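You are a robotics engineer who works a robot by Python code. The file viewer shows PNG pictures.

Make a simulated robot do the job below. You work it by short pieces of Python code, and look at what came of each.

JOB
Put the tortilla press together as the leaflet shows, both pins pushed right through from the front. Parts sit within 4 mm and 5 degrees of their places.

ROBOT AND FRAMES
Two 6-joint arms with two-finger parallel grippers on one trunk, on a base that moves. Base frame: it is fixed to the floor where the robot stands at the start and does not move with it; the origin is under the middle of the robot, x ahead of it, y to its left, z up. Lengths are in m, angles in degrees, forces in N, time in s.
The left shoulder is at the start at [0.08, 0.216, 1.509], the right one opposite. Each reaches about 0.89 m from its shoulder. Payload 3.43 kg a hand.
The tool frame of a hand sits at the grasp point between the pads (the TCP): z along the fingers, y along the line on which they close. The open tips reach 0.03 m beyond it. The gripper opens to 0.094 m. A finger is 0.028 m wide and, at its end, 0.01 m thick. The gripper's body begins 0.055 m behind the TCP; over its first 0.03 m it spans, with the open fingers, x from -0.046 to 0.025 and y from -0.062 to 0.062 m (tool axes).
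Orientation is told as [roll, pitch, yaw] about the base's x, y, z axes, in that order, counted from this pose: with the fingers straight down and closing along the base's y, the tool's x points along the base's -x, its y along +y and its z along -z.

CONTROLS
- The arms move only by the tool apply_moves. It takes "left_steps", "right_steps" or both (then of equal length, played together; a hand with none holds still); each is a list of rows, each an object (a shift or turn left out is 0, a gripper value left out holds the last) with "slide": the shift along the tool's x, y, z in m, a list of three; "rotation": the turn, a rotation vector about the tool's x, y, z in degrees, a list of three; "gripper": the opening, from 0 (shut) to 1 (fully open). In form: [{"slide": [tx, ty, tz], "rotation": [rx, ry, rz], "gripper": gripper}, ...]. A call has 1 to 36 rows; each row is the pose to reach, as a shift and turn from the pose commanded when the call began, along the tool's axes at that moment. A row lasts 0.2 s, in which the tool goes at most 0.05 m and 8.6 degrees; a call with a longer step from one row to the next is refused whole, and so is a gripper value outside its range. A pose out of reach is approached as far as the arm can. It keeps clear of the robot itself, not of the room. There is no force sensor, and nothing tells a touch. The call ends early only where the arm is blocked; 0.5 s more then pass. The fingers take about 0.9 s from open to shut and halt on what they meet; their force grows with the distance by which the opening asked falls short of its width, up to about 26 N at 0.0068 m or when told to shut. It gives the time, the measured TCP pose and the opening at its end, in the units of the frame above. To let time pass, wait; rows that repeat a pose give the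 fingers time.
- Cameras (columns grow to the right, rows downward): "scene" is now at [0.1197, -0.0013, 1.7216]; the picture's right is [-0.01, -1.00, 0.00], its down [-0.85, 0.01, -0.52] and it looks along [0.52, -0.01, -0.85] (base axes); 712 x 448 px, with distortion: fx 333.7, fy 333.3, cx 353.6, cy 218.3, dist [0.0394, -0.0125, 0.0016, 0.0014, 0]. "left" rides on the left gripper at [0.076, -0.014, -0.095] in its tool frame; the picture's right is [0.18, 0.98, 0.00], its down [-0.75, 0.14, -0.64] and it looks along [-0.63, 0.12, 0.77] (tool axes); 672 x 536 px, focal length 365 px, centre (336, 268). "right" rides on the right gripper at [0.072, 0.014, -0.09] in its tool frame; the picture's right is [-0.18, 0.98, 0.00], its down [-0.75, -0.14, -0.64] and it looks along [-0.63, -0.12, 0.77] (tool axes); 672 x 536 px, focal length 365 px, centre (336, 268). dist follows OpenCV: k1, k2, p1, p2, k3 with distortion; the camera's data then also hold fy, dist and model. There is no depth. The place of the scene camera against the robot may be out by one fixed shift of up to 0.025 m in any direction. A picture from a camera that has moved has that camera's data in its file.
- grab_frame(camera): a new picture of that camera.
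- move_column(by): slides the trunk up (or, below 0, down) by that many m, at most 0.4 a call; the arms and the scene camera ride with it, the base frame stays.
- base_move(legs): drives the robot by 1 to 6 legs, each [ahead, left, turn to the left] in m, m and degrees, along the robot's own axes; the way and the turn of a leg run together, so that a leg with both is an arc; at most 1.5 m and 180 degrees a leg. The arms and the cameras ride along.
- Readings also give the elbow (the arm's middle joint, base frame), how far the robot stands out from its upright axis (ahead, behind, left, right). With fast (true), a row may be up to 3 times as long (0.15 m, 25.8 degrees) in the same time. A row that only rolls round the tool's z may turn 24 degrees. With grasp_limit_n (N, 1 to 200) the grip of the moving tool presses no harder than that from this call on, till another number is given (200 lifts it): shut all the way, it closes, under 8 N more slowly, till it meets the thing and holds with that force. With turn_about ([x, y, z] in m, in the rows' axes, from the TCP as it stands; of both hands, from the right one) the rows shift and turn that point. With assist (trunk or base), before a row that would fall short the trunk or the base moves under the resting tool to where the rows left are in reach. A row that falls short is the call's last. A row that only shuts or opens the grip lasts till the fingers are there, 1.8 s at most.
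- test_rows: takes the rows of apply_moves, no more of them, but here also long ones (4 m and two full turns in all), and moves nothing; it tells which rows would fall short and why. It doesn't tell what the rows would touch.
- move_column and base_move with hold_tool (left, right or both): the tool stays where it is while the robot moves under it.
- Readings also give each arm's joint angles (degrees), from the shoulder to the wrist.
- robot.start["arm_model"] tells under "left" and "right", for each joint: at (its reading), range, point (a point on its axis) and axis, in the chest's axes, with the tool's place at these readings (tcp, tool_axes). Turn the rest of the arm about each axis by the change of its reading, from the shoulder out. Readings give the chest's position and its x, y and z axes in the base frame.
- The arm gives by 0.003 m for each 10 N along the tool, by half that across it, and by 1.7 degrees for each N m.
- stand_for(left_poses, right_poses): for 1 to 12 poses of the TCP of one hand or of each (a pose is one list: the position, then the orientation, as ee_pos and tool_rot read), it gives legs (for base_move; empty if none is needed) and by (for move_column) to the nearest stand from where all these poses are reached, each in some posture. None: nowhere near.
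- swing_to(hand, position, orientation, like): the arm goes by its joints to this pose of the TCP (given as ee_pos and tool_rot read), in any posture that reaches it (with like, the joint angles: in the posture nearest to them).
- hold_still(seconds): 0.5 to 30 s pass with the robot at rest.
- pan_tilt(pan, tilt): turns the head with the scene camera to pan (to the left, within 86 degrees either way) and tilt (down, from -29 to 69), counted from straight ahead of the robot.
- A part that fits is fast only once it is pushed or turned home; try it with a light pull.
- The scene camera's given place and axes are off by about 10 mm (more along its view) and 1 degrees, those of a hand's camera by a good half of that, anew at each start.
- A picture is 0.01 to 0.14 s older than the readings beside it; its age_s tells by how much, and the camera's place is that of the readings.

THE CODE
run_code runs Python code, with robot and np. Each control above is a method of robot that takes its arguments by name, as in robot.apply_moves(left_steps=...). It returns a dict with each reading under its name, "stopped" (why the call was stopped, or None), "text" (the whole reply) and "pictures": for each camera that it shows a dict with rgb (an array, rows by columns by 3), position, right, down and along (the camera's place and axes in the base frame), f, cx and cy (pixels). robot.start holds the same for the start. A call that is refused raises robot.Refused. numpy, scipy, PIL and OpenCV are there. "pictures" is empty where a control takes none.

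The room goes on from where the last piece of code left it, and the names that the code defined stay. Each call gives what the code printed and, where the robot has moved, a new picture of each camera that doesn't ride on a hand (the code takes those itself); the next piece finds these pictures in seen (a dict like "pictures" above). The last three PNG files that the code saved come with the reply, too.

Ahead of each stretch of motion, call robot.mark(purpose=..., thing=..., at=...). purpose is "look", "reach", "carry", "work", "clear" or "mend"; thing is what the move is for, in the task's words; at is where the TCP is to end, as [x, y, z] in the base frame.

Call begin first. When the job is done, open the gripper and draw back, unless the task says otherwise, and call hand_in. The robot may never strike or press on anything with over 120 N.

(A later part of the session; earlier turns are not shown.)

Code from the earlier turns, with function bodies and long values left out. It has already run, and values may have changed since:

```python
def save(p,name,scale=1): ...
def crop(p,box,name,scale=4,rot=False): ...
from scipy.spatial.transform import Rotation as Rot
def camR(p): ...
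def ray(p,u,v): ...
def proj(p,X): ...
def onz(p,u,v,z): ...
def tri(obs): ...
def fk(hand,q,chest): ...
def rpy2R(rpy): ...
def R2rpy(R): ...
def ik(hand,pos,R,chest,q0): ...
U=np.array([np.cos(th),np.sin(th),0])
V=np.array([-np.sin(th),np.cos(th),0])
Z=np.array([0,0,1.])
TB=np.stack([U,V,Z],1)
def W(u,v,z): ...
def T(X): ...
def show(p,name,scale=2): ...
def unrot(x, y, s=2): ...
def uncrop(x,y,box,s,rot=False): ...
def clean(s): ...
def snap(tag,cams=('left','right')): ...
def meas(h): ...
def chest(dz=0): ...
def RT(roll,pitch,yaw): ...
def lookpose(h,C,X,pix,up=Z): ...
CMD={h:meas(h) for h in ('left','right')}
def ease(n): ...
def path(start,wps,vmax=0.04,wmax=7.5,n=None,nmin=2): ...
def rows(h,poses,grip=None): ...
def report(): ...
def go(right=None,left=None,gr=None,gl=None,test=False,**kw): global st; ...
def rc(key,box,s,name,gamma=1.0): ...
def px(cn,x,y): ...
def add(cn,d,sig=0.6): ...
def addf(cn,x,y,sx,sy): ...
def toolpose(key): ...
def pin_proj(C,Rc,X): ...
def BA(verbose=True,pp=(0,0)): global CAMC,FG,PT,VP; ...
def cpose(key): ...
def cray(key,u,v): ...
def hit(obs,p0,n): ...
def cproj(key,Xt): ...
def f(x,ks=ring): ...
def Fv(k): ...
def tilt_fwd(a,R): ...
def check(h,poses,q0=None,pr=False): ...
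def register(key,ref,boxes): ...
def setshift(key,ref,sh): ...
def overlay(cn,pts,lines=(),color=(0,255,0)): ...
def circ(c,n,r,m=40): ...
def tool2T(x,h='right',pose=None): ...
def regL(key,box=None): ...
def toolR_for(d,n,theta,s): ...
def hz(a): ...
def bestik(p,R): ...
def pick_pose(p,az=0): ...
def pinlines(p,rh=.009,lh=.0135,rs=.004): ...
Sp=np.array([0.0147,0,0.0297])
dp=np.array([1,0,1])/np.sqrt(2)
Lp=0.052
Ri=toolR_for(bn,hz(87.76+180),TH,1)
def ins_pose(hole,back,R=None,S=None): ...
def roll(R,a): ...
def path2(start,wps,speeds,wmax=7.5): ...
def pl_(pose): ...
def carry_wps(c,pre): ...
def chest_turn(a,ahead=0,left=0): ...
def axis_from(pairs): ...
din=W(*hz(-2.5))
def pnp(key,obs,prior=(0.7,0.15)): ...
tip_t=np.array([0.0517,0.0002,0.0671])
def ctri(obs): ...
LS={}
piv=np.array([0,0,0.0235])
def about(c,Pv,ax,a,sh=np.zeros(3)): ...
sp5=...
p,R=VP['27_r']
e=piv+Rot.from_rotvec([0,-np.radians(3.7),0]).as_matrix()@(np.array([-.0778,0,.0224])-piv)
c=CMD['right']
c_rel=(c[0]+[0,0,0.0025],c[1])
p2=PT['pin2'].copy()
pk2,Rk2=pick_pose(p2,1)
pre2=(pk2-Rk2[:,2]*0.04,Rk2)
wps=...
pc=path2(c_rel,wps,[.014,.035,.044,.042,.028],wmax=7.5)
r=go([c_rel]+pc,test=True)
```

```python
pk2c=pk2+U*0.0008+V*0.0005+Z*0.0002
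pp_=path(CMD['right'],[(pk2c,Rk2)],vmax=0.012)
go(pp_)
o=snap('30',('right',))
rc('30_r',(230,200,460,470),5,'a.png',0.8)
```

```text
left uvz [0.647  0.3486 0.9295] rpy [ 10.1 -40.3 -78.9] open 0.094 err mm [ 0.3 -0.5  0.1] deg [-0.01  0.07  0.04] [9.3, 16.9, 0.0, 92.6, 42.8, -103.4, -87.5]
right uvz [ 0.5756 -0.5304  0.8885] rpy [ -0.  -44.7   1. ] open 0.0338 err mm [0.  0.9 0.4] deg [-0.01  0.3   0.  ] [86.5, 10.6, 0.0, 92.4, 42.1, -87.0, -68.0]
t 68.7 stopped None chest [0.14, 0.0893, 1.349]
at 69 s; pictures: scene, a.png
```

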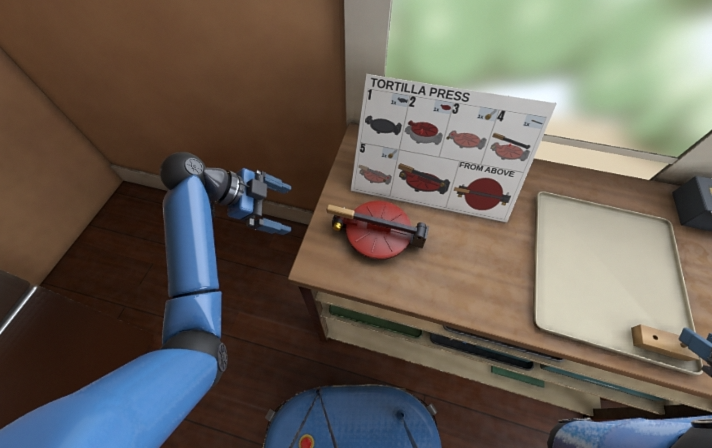

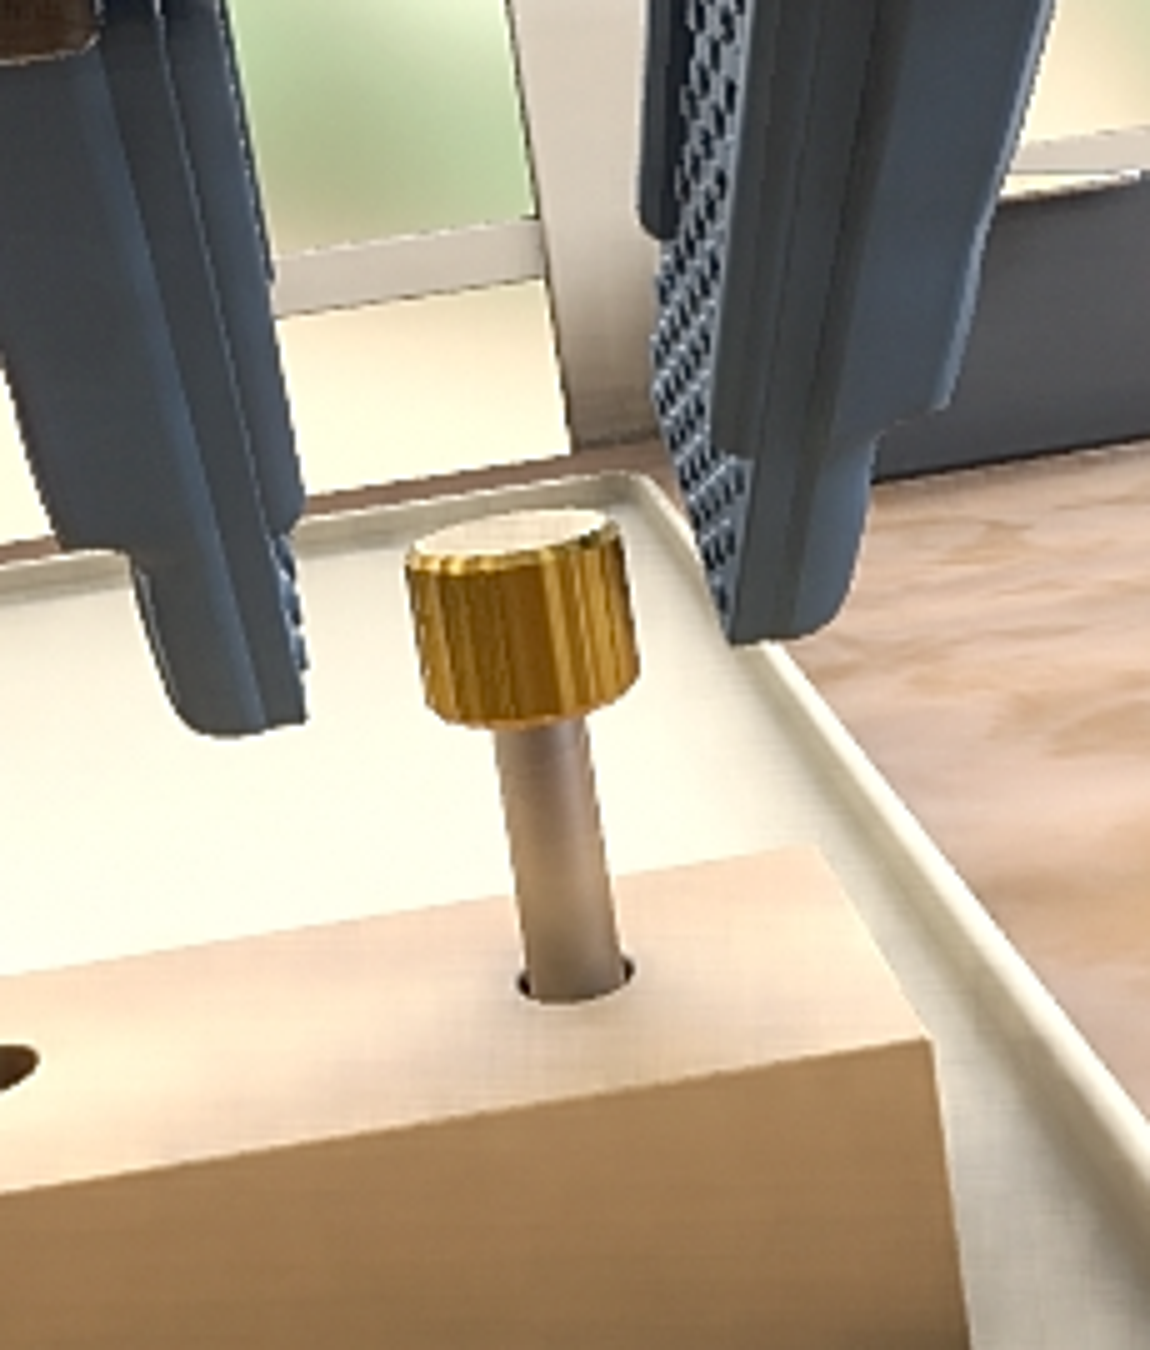

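```python
c=CMD['right']
go([(c[0]-V*0.0008,c[1])],gr=0.0)
o=snap('31',('right',))
rc('31_r',(230,200,460,470),5,'a.png',0.8)
Rh=PT['Rh'].copy(); Rh[2]=0.8622
preR=ins_pose(Rh,Lp+0.013); print(T(preR[0]))
c=CMD['right']
wps=[(c[0]+[0,0,0.032],c[1]),(c[0]+[0,0,0.05]+V*0.004,roll(c[1],-2)),(W(0.635,-0.38,0.94),roll(RT(0,-38,0),-52)),(W(0.635,-0.18,0.925),roll(RT(0,-40,0),-118)),(preR[0]+[0,0,0.014]-V*0.035,roll(Ri,14)),preR]
pc=path2(c,wps,[.012,.018,.04,.042,.04,.02],wmax=7.8); print(len(pc))
Q=check('right',pc)
for (p,R),q in zip(pc,Q): print(T(p),'tip',T(p+R@(Sp+dp*Lp)),q.round(0))
r=go(pc,test=True)
```

```text
left uvz [0.6469 0.3488 0.9296] rpy [ 10.1 -40.3 -78.9] open 0.094 err mm [ 0.2 -0.4  0.2] deg [-0.01  0.07  0.04] [9.3, 16.9, 0.0, 92.6, 42.8, -103.4, -87.5]
right uvz [ 0.5762 -0.5315  0.8885] rpy [ -0.  -44.7   1. ] open 0.0167 err mm [0.5 0.6 0.4] deg [-0.01  0.3   0.  ] [86.5, 10.7, 0.0, 92.2, 42.1, -86.9, -68.1]
t 69.7 stopped None chest [0.1399, 0.0894, 1.349]
[0.5866 0.0256 0.8728]
27
worst 0.0 min [ -33.  -27.    0.   93.  -35.  -94. -130.] max [ 87.  12.   0. 133.  42. -65. -64.] max step [11.  3.  0.  4.  8.  3.  6.]
[ 0.5756 -0.5321  0.8926] tip [ 0.5862 -0.5319  0.8092] [ 87.  11.   0.  93.  42. -87. -68.]
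[ 0.5756 -0.5321  0.9042] tip [ 0.5862 -0.5319  0.8209] [ 87.  11.   0.  94.  42. -89. -67.]
[ 0.5756 -0.5321  0.9182] tip [ 0.5862 -0.5319  0.8348] [ 87.  11.   0.  96.  42. -90. -65.]
[ 0.5756 -0.5289  0.9374] tip [ 0.5863 -0.5303  0.854 ] [ 87.  12.   0. 100.  42. -93. -64.]
[ 0.5787 -0.5192  0.9387] tip [ 0.5885 -0.5265  0.8555] [ 85.  11.   0. 101.  41. -94. -70.]
[ 0.5882 -0.5006  0.9392] tip [ 0.5977 -0.5146  0.8569] [ 83.   9.   0. 104.  39. -94. -75.]
[ 0.6014 -0.4758  0.9396] tip [ 0.6112 -0.4963  0.8587] [ 79.   7.   0. 108.  37. -93. -80.]
[ 0.6154 -0.4473  0.9398] tip [ 0.6262 -0.4742  0.8609] [ 75.   4.   0. 111.  35. -92. -84.]
[ 0.6273 -0.4179  0.9399] tip [ 0.6398 -0.4508  0.8636] [ 70.   2.   0. 115.  32. -91. -87.]
[ 0.6343 -0.3903  0.94  ] tip [ 0.6491 -0.4288  0.8667] [ 66.  -0.   0. 118.  29. -91. -92.]
[ 0.635  -0.3662  0.9399] tip [ 0.6537 -0.4092  0.8702] [ 63.  -3.   0. 121.  27. -90. -97.]
[ 0.635  -0.3428  0.9393] tip [ 0.6588 -0.3895  0.8736] [  60.   -6.    0.  124.   25.  -88. -102.]
[ 0.635  -0.3196  0.9382] tip [ 0.6642 -0.369   0.8767] [  56.   -9.    0.  126.   24.  -86. -108.]
[ 0.635  -0.2964  0.9366] tip [ 0.6698 -0.3475  0.8797] [  52.  -11.    0.  128.   22.  -84. -113.]
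[ 0.635  -0.273   0.9347] tip [ 0.6756 -0.3248  0.8823] [  48.  -14.    0.  130.   20.  -82. -118.]
[ 0.635  -0.2492  0.9324] tip [ 0.6813 -0.3006  0.8847] [  44.  -16.    0.  131.   17.  -79. -122.]
[ 0.635  -0.2248  0.9299] tip [ 0.6869 -0.2749  0.8868] [  38.  -18.    0.  132.   14.  -77. -125.]
[ 0.635  -0.1996  0.9272] tip [ 0.6924 -0.2474  0.8885] [  32.  -20.    0.  133.   11.  -74. -128.]
[ 0.6348 -0.1734  0.9242] tip [ 0.6972 -0.2182  0.8901] [  26.  -21.    0.  133.    7.  -72. -130.]
[ 0.6294 -0.1445  0.9198] tip [ 0.6965 -0.1859  0.8906] [  17.  -23.    0.  133.    1.  -69. -129.]
[ 0.6193 -0.1135  0.9138] tip [ 0.6905 -0.1507  0.8892] [   8.  -25.    0.  133.   -7.  -66. -127.]
[ 0.6071 -0.0821  0.9068] tip [ 0.6821 -0.1143  0.8864] [  -3.  -27.    0.  132.  -15.  -65. -123.]
[ 0.5958 -0.0519  0.8991] tip [ 0.6739 -0.0783  0.8825] [ -13.  -27.    0.  131.  -23.  -66. -120.]
[ 0.5882 -0.0247  0.8915] tip [ 0.6688 -0.0447  0.8781] [ -22.  -26.    0.  128.  -29.  -68. -118.]
[ 0.5866 -0.0018  0.8842] tip [ 0.6689 -0.0151  0.8729] [ -28.  -24.    0.  125.  -33.  -70. -120.]
[0.5866 0.0171 0.8767] tip [0.6697 0.0105 0.866 ] [ -31.  -22.    0.  123.  -34.  -71. -124.]
[0.5866 0.0256 0.8728] tip [0.67   0.0223 0.8622] [ -33.  -21.    0.  121.  -35.  -72. -127.]
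right hand would fall short: row 15, 16, 17, 18, 19, 20, 21, 22, 23, 24, 25, 26, 27 (row 15: the arm would meet the robot's body; short by 0.003 m and 1.0 degrees; another posture of the arm reaches the last pose; with assist the robot looks for a place from which the rows are in reach)
at 70 s; pictures: scene, a.png
```

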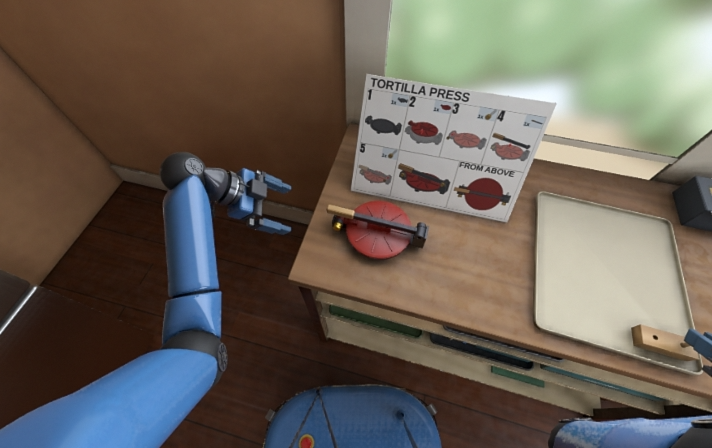

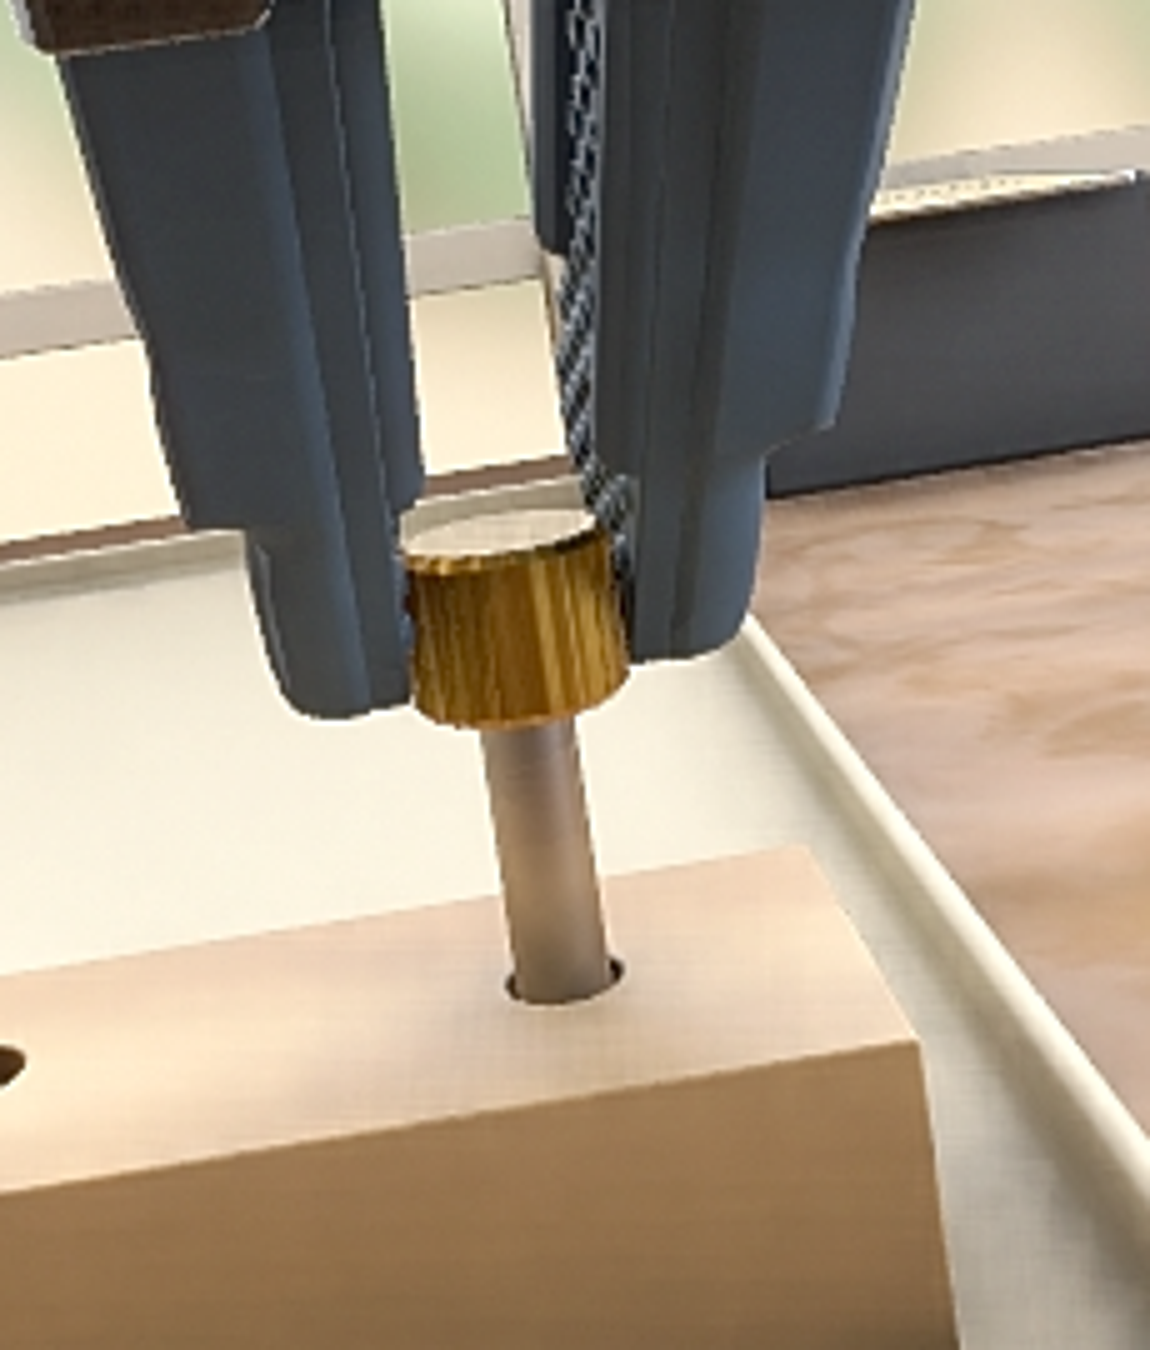

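```python
wps=[(c[0]+[0,0,0.032],c[1]),(c[0]+[0,0,0.05]+V*0.004,roll(c[1],-2)),(W(0.655,-0.38,0.94),roll(RT(0,-33,0),-52)),(W(0.665,-0.19,0.925),roll(RT(0,-33,0),-116)),(preR[0]+[0,0,0.014]-V*0.035,roll(Ri,14)),preR]
pc=path2(c,wps,[.012,.018,.04,.042,.04,.02],wmax=7.8); print(len(pc))
Q=check('right',pc)
for (p,R),q in list(zip(pc,Q))[13:]: print(T(p),'tip',T(p+R@(Sp+dp*Lp)),q.round(0))
r=go(pc,test=True)
if 'every row' in r['text']:
    robot.mark(purpose='carry',thing='second pin',at=list(preR[0]))
    go(pc)
    o=snap('32',('left','right'))
    show(o['right'],'r.png')
    rc('32_l',(385,245,485,325),13,'c32l.png',0.6)
    rc('32_r',(290,290,420,536),5.5,'c32r.png',0.55)
```

```text
27
worst 0.0 min [ -33.  -26.    0.   93.  -35.  -95. -129.] max [ 87.  12.   0. 131.  42. -69. -64.] max step [11.  4.  0.  3.  8.  4.  5.]
[ 0.6618 -0.2978  0.9363] tip [ 0.6908 -0.3486  0.8759] [  48.   -4.    0.  124.   17.  -91. -108.]
[ 0.663  -0.2747  0.9342] tip [ 0.6981 -0.3261  0.8777] [  44.   -6.    0.  125.   15.  -89. -113.]
[ 0.664  -0.251   0.9318] tip [ 0.7051 -0.3022  0.8792] [  40.   -8.    0.  126.   13.  -88. -117.]
[ 0.6646 -0.2267  0.9291] tip [ 0.7116 -0.2766  0.8804] [  35.   -9.    0.  127.   10.  -86. -121.]
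[ 0.665  -0.2016  0.9263] tip [ 0.7176 -0.2491  0.8813] [  30.  -11.    0.  128.    8.  -85. -125.]
[ 0.6632 -0.1749  0.9231] tip [ 0.7217 -0.2199  0.8828] [  24.  -13.    0.  129.    4.  -82. -128.]
[ 0.6527 -0.1453  0.9185] tip [ 0.7168 -0.1873  0.8839] [  17.  -16.    0.  130.   -1.  -78. -129.]
[ 0.6362 -0.114   0.9126] tip [ 0.7053 -0.152   0.8836] [   8.  -20.    0.  131.   -7.  -74. -128.]
[ 0.6174 -0.0825  0.9059] tip [ 0.691  -0.1155  0.8822] [  -2.  -24.    0.  131.  -14.  -70. -125.]
[ 0.6004 -0.0524  0.8988] tip [ 0.6777 -0.0795  0.88  ] [ -12.  -26.    0.  130.  -22.  -69. -121.]
[ 0.5891 -0.0251  0.8915] tip [ 0.6694 -0.0455  0.8771] [ -22.  -26.    0.  128.  -28.  -69. -119.]
[ 0.5866 -0.0021  0.8844] tip [ 0.6688 -0.0155  0.8731] [ -28.  -24.    0.  126.  -33.  -70. -120.]
[0.5866 0.017  0.8768] tip [0.6697 0.0103 0.8661] [ -31.  -22.    0.  123.  -34.  -71. -124.]
[0.5866 0.0256 0.8728] tip [0.67   0.0223 0.8622] [ -33.  -21.    0.  121.  -35.  -72. -127.]
every row is in reach
left uvz [0.6469 0.3488 0.9296] rpy [ 10.1 -40.3 -78.9] open 0.094 err mm [ 0.2 -0.4  0.2] deg [-0.01  0.07  0.04] [9.3, 16.9, 0.0, 92.6, 42.8, -103.4, -87.5]
right uvz [0.587  0.0259 0.8724] rpy [  0.   45.2 177.7] open 0.0163 err mm [ 0.4  0.3 -0.4] deg [-0.01 -0.2  -0.06] [-32.9, -21.0, 0.0, 121.4, -35.3, -71.8, -126.5]
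t 75.6 stopped None chest [0.1398, 0.0895, 1.349]
at 76 s; pictures: scene, r.png, c32l.png, c32r.png
```

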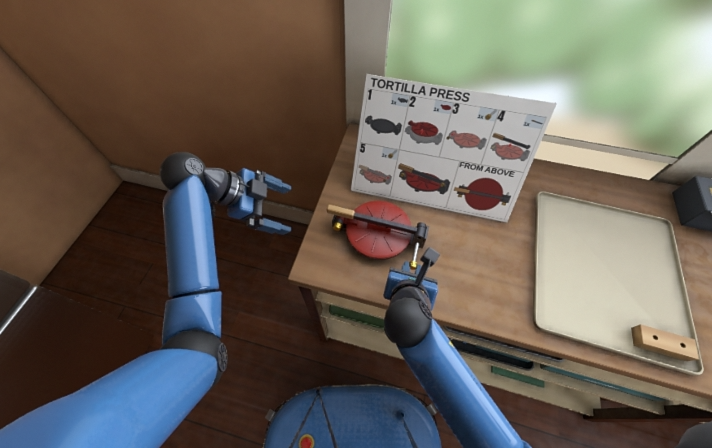

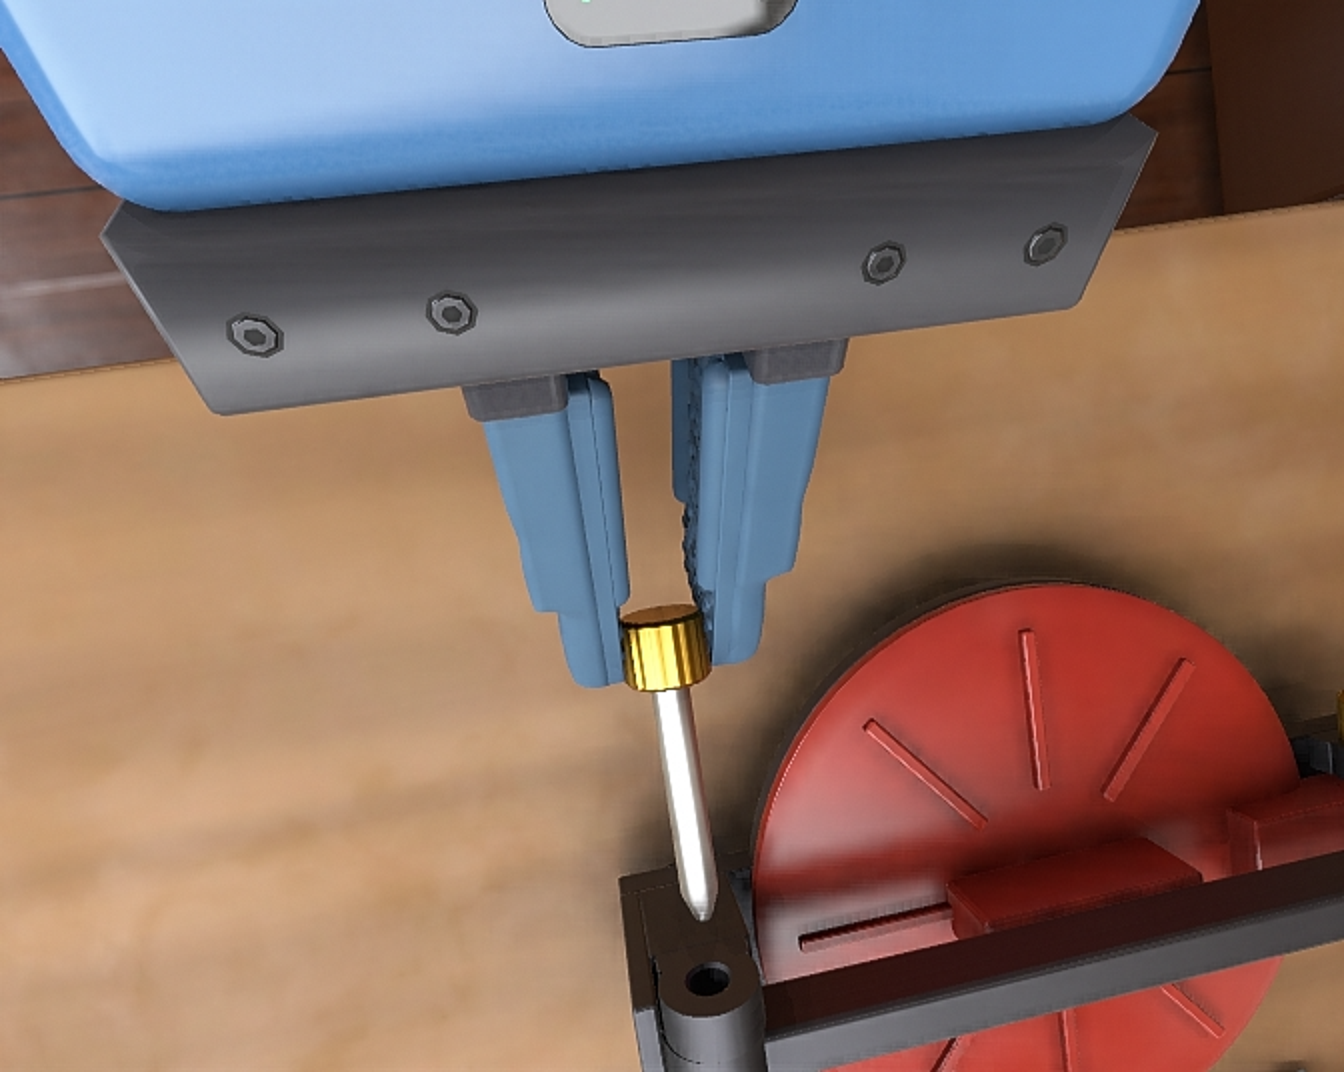

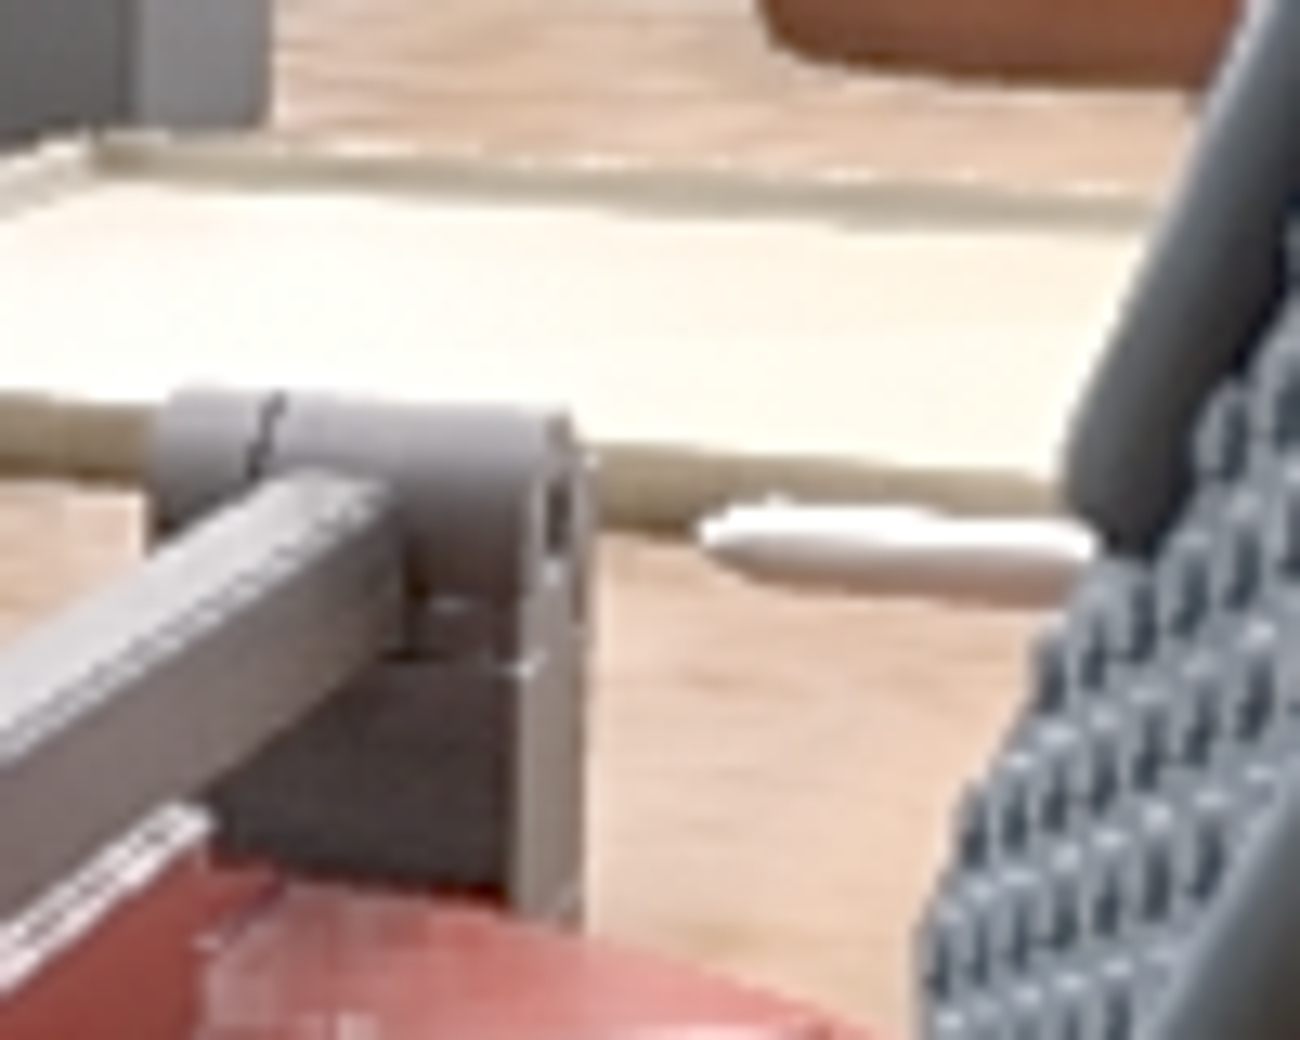

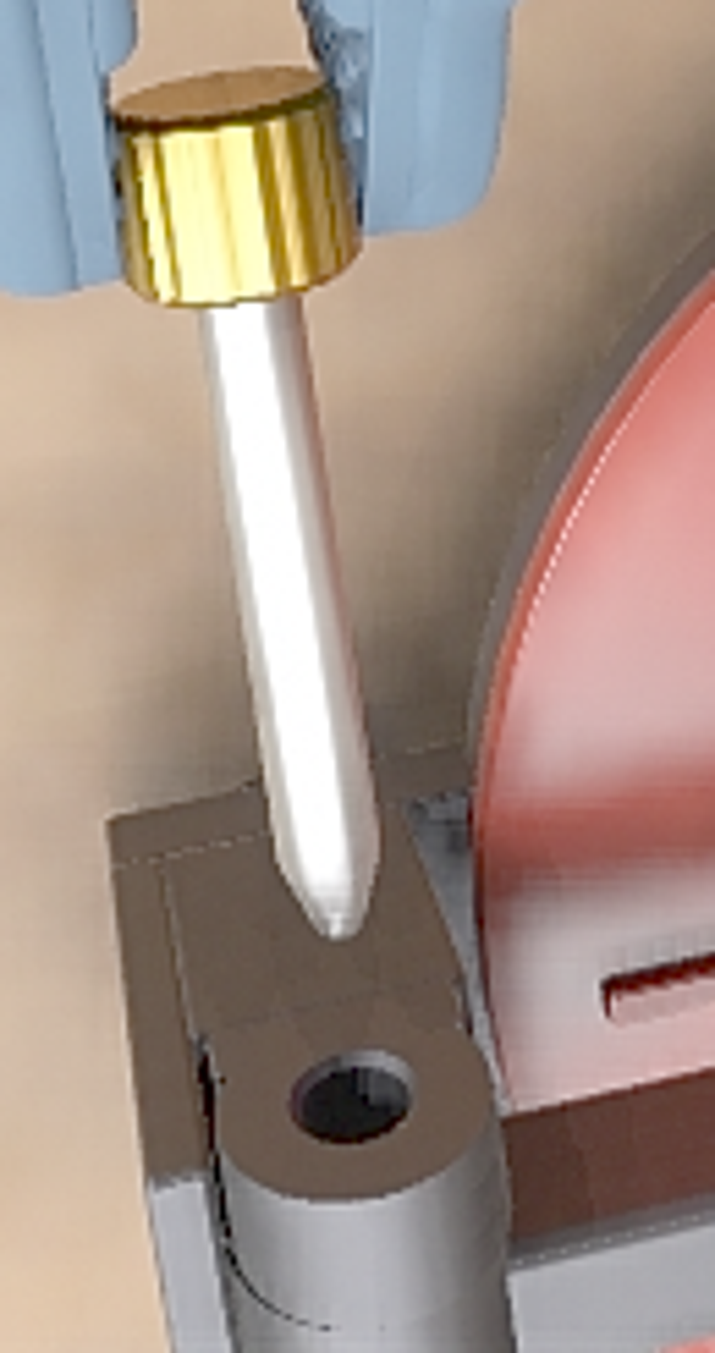

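```python
pnp('32_l',[(PT['Rh'],px('c32l',556,521)),(PT['RpTf'],px('c32l',520,668))],prior=(.7,.2))
pnp('32_r',[(PT['Rh'],px('c32r',353,1097)),(PT['RwTf'],px('c32r',148,1182)),(PT['RpBf'],px('c32r',410,805))],prior=(1,.15))
d,at=axis_from([(px('c32l',775,540),px('c32l',1060,562)),(px('c32r',327,851),px('c32r',252,305))])
print('pin dir yaw',np.degrees(np.arctan2(d[1],d[0])),'pitch',np.degrees(np.arcsin(d[2])),'at hole',at(PT['Rh'][0])-PT['Rh'],'at head',at(0.62))
print('tip',ctri([px('c32l',698,535),px('c32r',341,931)]), 'hole',ctri([px('c32l',556,521),px('c32r',353,1097)]))
p,R=VP['32_r'];print('true tcp',T(p),'cmd',T(CMD['right'][0]),'tip pred',T(p+R@tip_t))
```

```text
pnp [-0.01  0.01  0.02 -0.01  0.   -0.  ] [ 0.1  0.6 -0.2 -0.6]
pnp [-0.92  0.46 -0.46  0.   -0.01 -0.02] [-1.8 -0.1  1.2  0.8  0.5 -0.6]
pin dir yaw -2.7173320997777504 pitch -0.7662477228678988 at hole [ 0.      0.0003 -0.0005] at head [0.62   0.0251 0.8629]
tip (array([0.6696, 0.0229, 0.8622]), [array([0., 0.]), array([0. , 0.1])]) hole (array([0.683 , 0.0215, 0.8622]), [array([0.1, 0.1]), array([0.1, 0.3])])
true tcp [0.5862 0.0265 0.8719] cmd [0.5866 0.0256 0.8728] tip pred [0.6702 0.0229 0.8614]
at 76 s; pictures: none, as the robot has not moved
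```

```python
c0=CMD['right']
robot.mark(purpose='work',thing='second pin',at=list(c0[0]+din*0.068))
go(path2(c0,[(c0[0]+din*0.008-V*0.0007,c0[1]),(c0[0]+din*0.036-V*0.0007,c0[1])],[.005,.005]))
o=snap('33',('left','right'))
rc('33_l',(385,245,485,325),13,'a.png',0.6)
rc('33_r',(250,270,450,536),5,'b.png',0.6)
print(register('33_l','32_l',[(305,388,350,418),(222,345,262,385)]))
```

```text
left uvz [0.6467 0.3488 0.9296] rpy [ 10.1 -40.3 -78.9] open 0.094 err mm [ 0.  -0.3  0.2] deg [-0.01  0.07  0.04] [9.3, 16.9, 0.0, 92.6, 42.8, -103.4, -87.5]
right uvz [0.6218 0.0244 0.8717] rpy [  0.   45.3 177.5] open 0.0163 err mm [-0.8  1.1 -1.1] deg [-0.01 -0.3  -0.26] [-26.4, -17.0, 0.0, 118.3, -32.2, -69.0, -132.5]
t 77.6 stopped None chest [0.1396, 0.0894, 1.349]
[[-0.176   0.1084  0.9988]
 [-0.1367  0.0821  0.9958]]
at 78 s; pictures: scene, a.png, b.png
```

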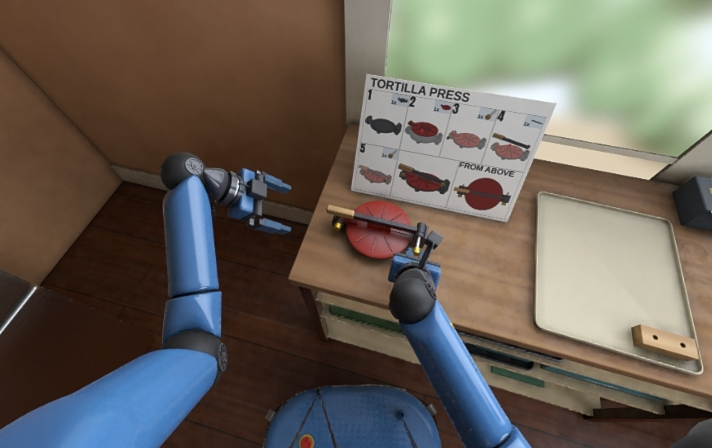

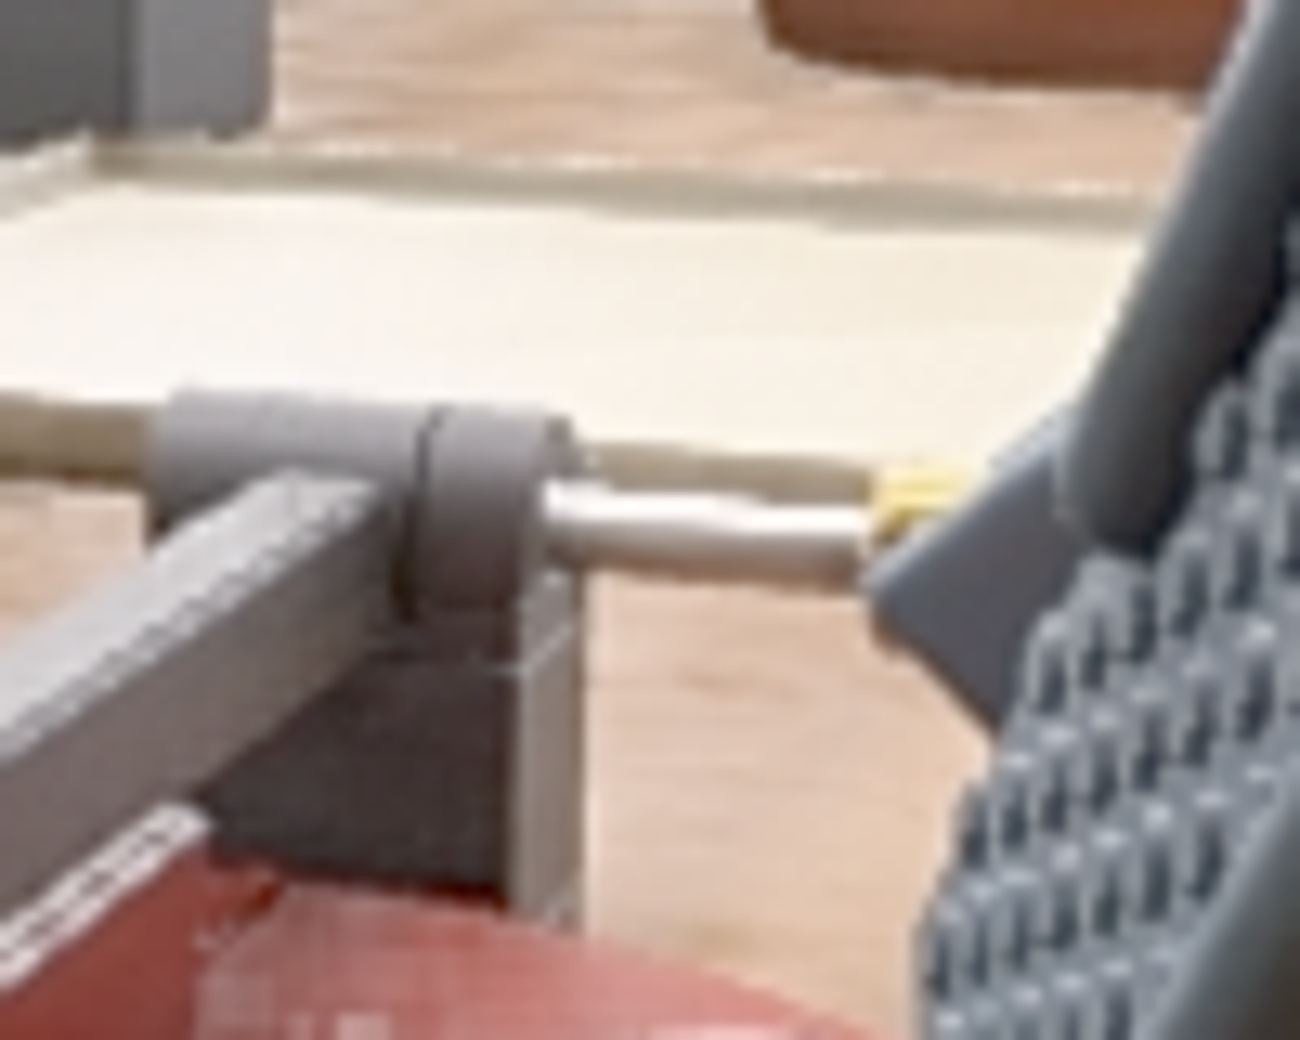

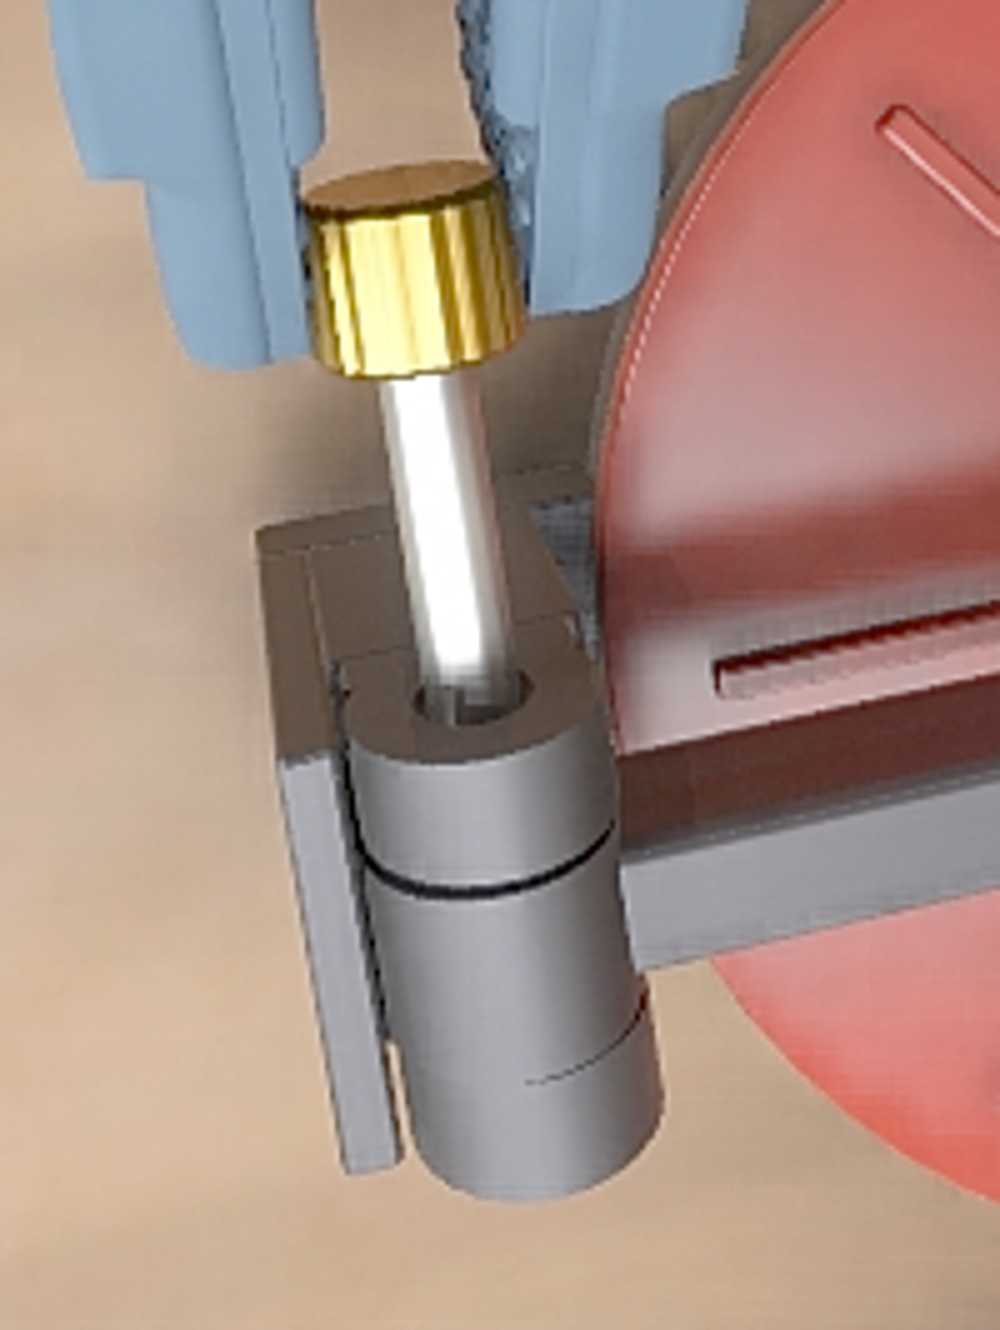

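```python
c1=CMD['right']
go(path(c1,[(c1[0]+din*0.0312+Z*0.0002,c1[1])],vmax=0.005))
o=snap('34',('left','right'))
rc('34_l',(375,245,475,325),13,'a.png',0.6)
rc('34_r',(280,290,400,470),8,'b.png',0.6)
print(register('34_l','32_l',[(305,388,350,418),(222,345,262,385)]))
```

```text
left uvz [0.6466 0.3489 0.9297] rpy [ 10.1 -40.3 -78.9] open 0.094 err mm [-0.1 -0.2  0.3] deg [-0.01  0.07  0.04] [9.3, 16.9, 0.0, 92.6, 42.8, -103.4, -87.5]
right uvz [0.6518 0.0216 0.8725] rpy [  0.   44.9 177.7] open 0.0163 err mm [-1.9 -0.3 -0.5] deg [ 0.    0.1  -0.06] [-21.8, -13.5, 0.0, 115.5, -29.3, -67.4, -137.4]
t 79.3 stopped None chest [0.1395, 0.0895, 1.349]
[[-0.0551  0.1443  0.9986]
 [-0.011   0.1241  0.9964]]
at 79 s; pictures: scene, a.png, b.png
```

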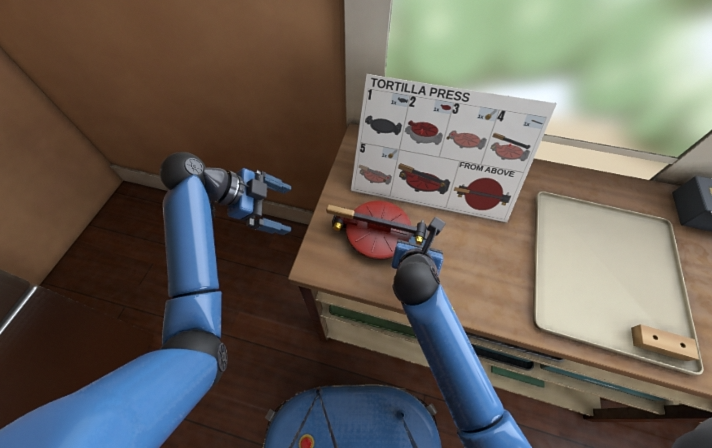

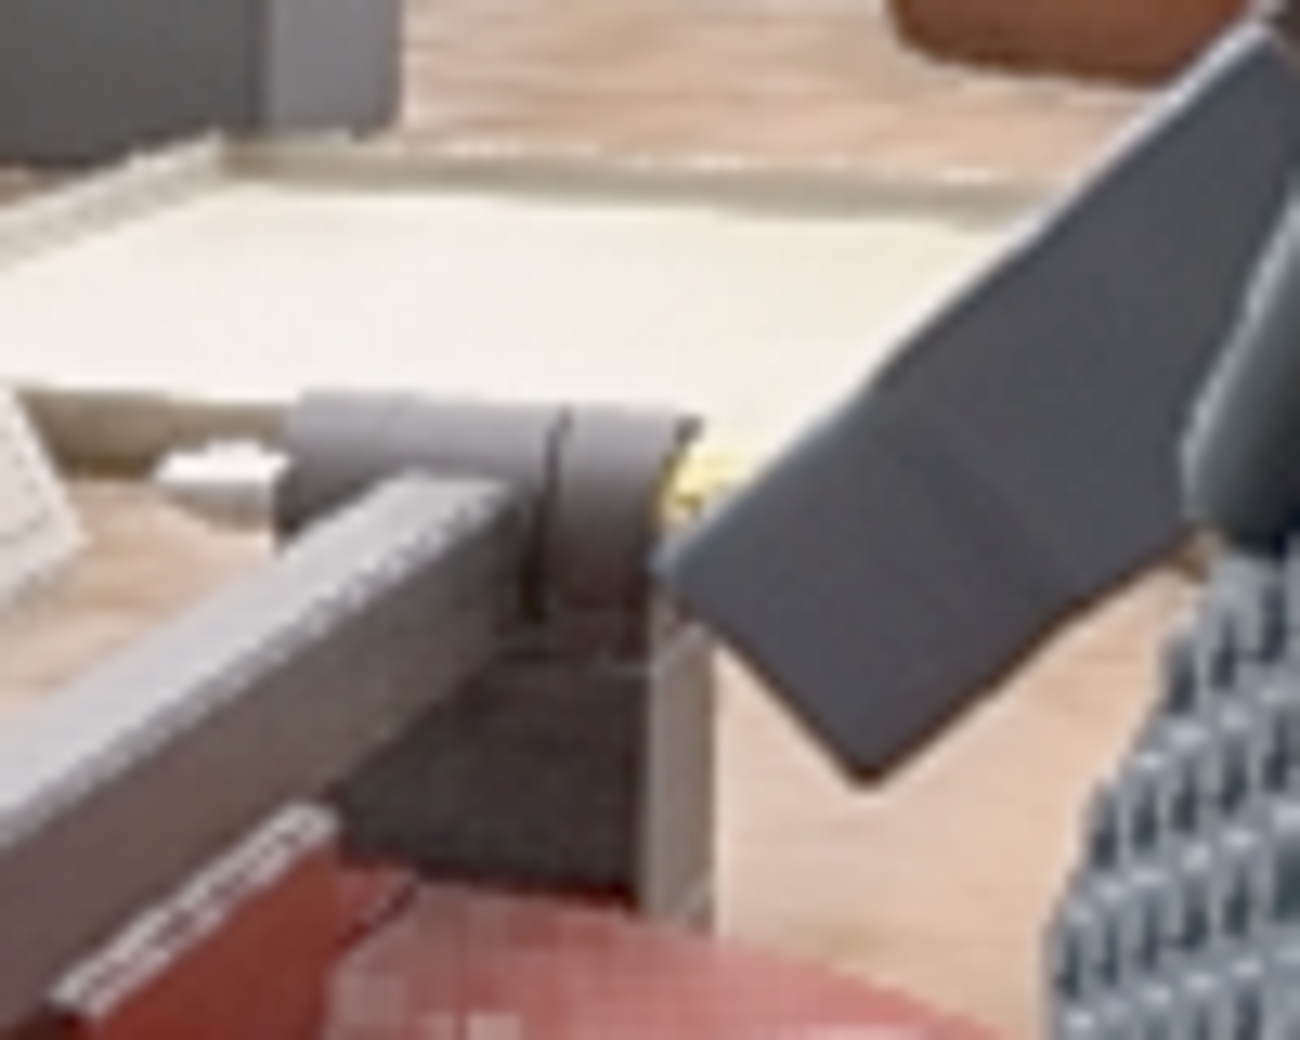

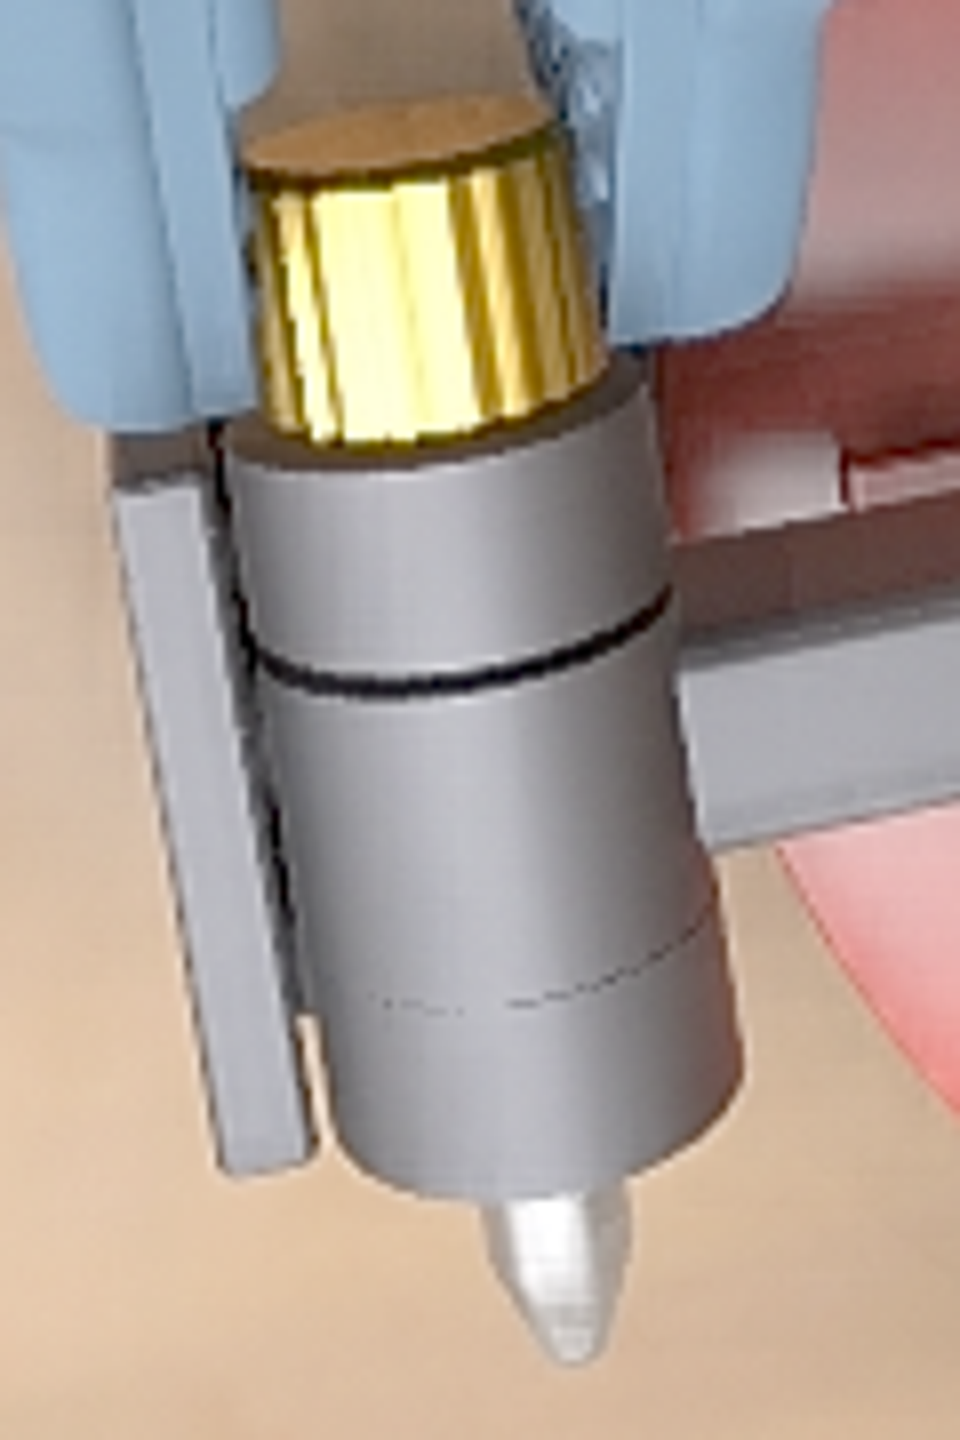

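```python
c=CMD['right']; zt_=c[1][:,2]
endp=(W(0.575,0.0,0.965),c[1])
pc=path2(c,[(c[0]-zt_*0.035,c[1]),endp],[.013,.025])
n=len(pc); gl_=[0.32,0.32]+list(np.linspace(0.45,1,n-2))
r=go(pc,test=True)
if 'every row' in r['text']:
    robot.mark(purpose='clear',thing='second pin',at=list(endp[0]))
    go([c],gr=0.32)
    go(pc,gr=gl_)
    o=snap('35',('left','right','scene'))
    rc('35_l',(285,245,475,425),7,'a.png',0.6)
    show(o['right'],'r.png')
    rc('35_s',(315,175,455,275),9,'b.png')
    print(register('35_l','32_l',[(305,388,350,418),(222,345,262,385)]))
```

```text
every row is in reach
left uvz [0.6466 0.3496 0.9291] rpy [ 10.3 -40.5 -78.9] open 0.094 err mm [-0.1  0.4 -0.3] deg [-0.18 -0.11  0.16] [9.3, 16.9, 0.0, 92.6, 42.8, -103.4, -87.5]
right uvz [0.6529 0.0234 0.874 ] rpy [  0.   44.9 177.7] open 0.0303 err mm [-0.9  1.5  1. ] deg [ 0.    0.1  -0.06] [-21.7, -13.3, 0.0, 115.5, -29.2, -67.6, -137.6]
t 80.1 stopped None chest [0.1399, 0.0897, 1.3487]
left uvz [0.647  0.3492 0.929 ] rpy [ 10.2 -40.3 -79. ] open 0.094 err mm [ 0.3  0.1 -0.4] deg [0. 0. 0.] [9.3, 16.9, 0.0, 92.6, 42.8, -103.4, -87.5]
right uvz [ 0.5758 -0.0002  0.9656] rpy [ -0.2  45.1 177.6] open 0.094 err mm [ 0.8 -0.2  0.6] deg [ 0.14 -0.11 -0.02] [-30.2, -22.3, 0.0, 139.2, -31.9, -84.0, -138.1]
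t 82.0 stopped None chest [0.1397, 0.0892, 1.3479]
[[-0.1976  0.2121  0.9989]
 [-0.1761  0.1292  0.9975]]
at 82 s; pictures: scene, a.png, r.png, b.png
```

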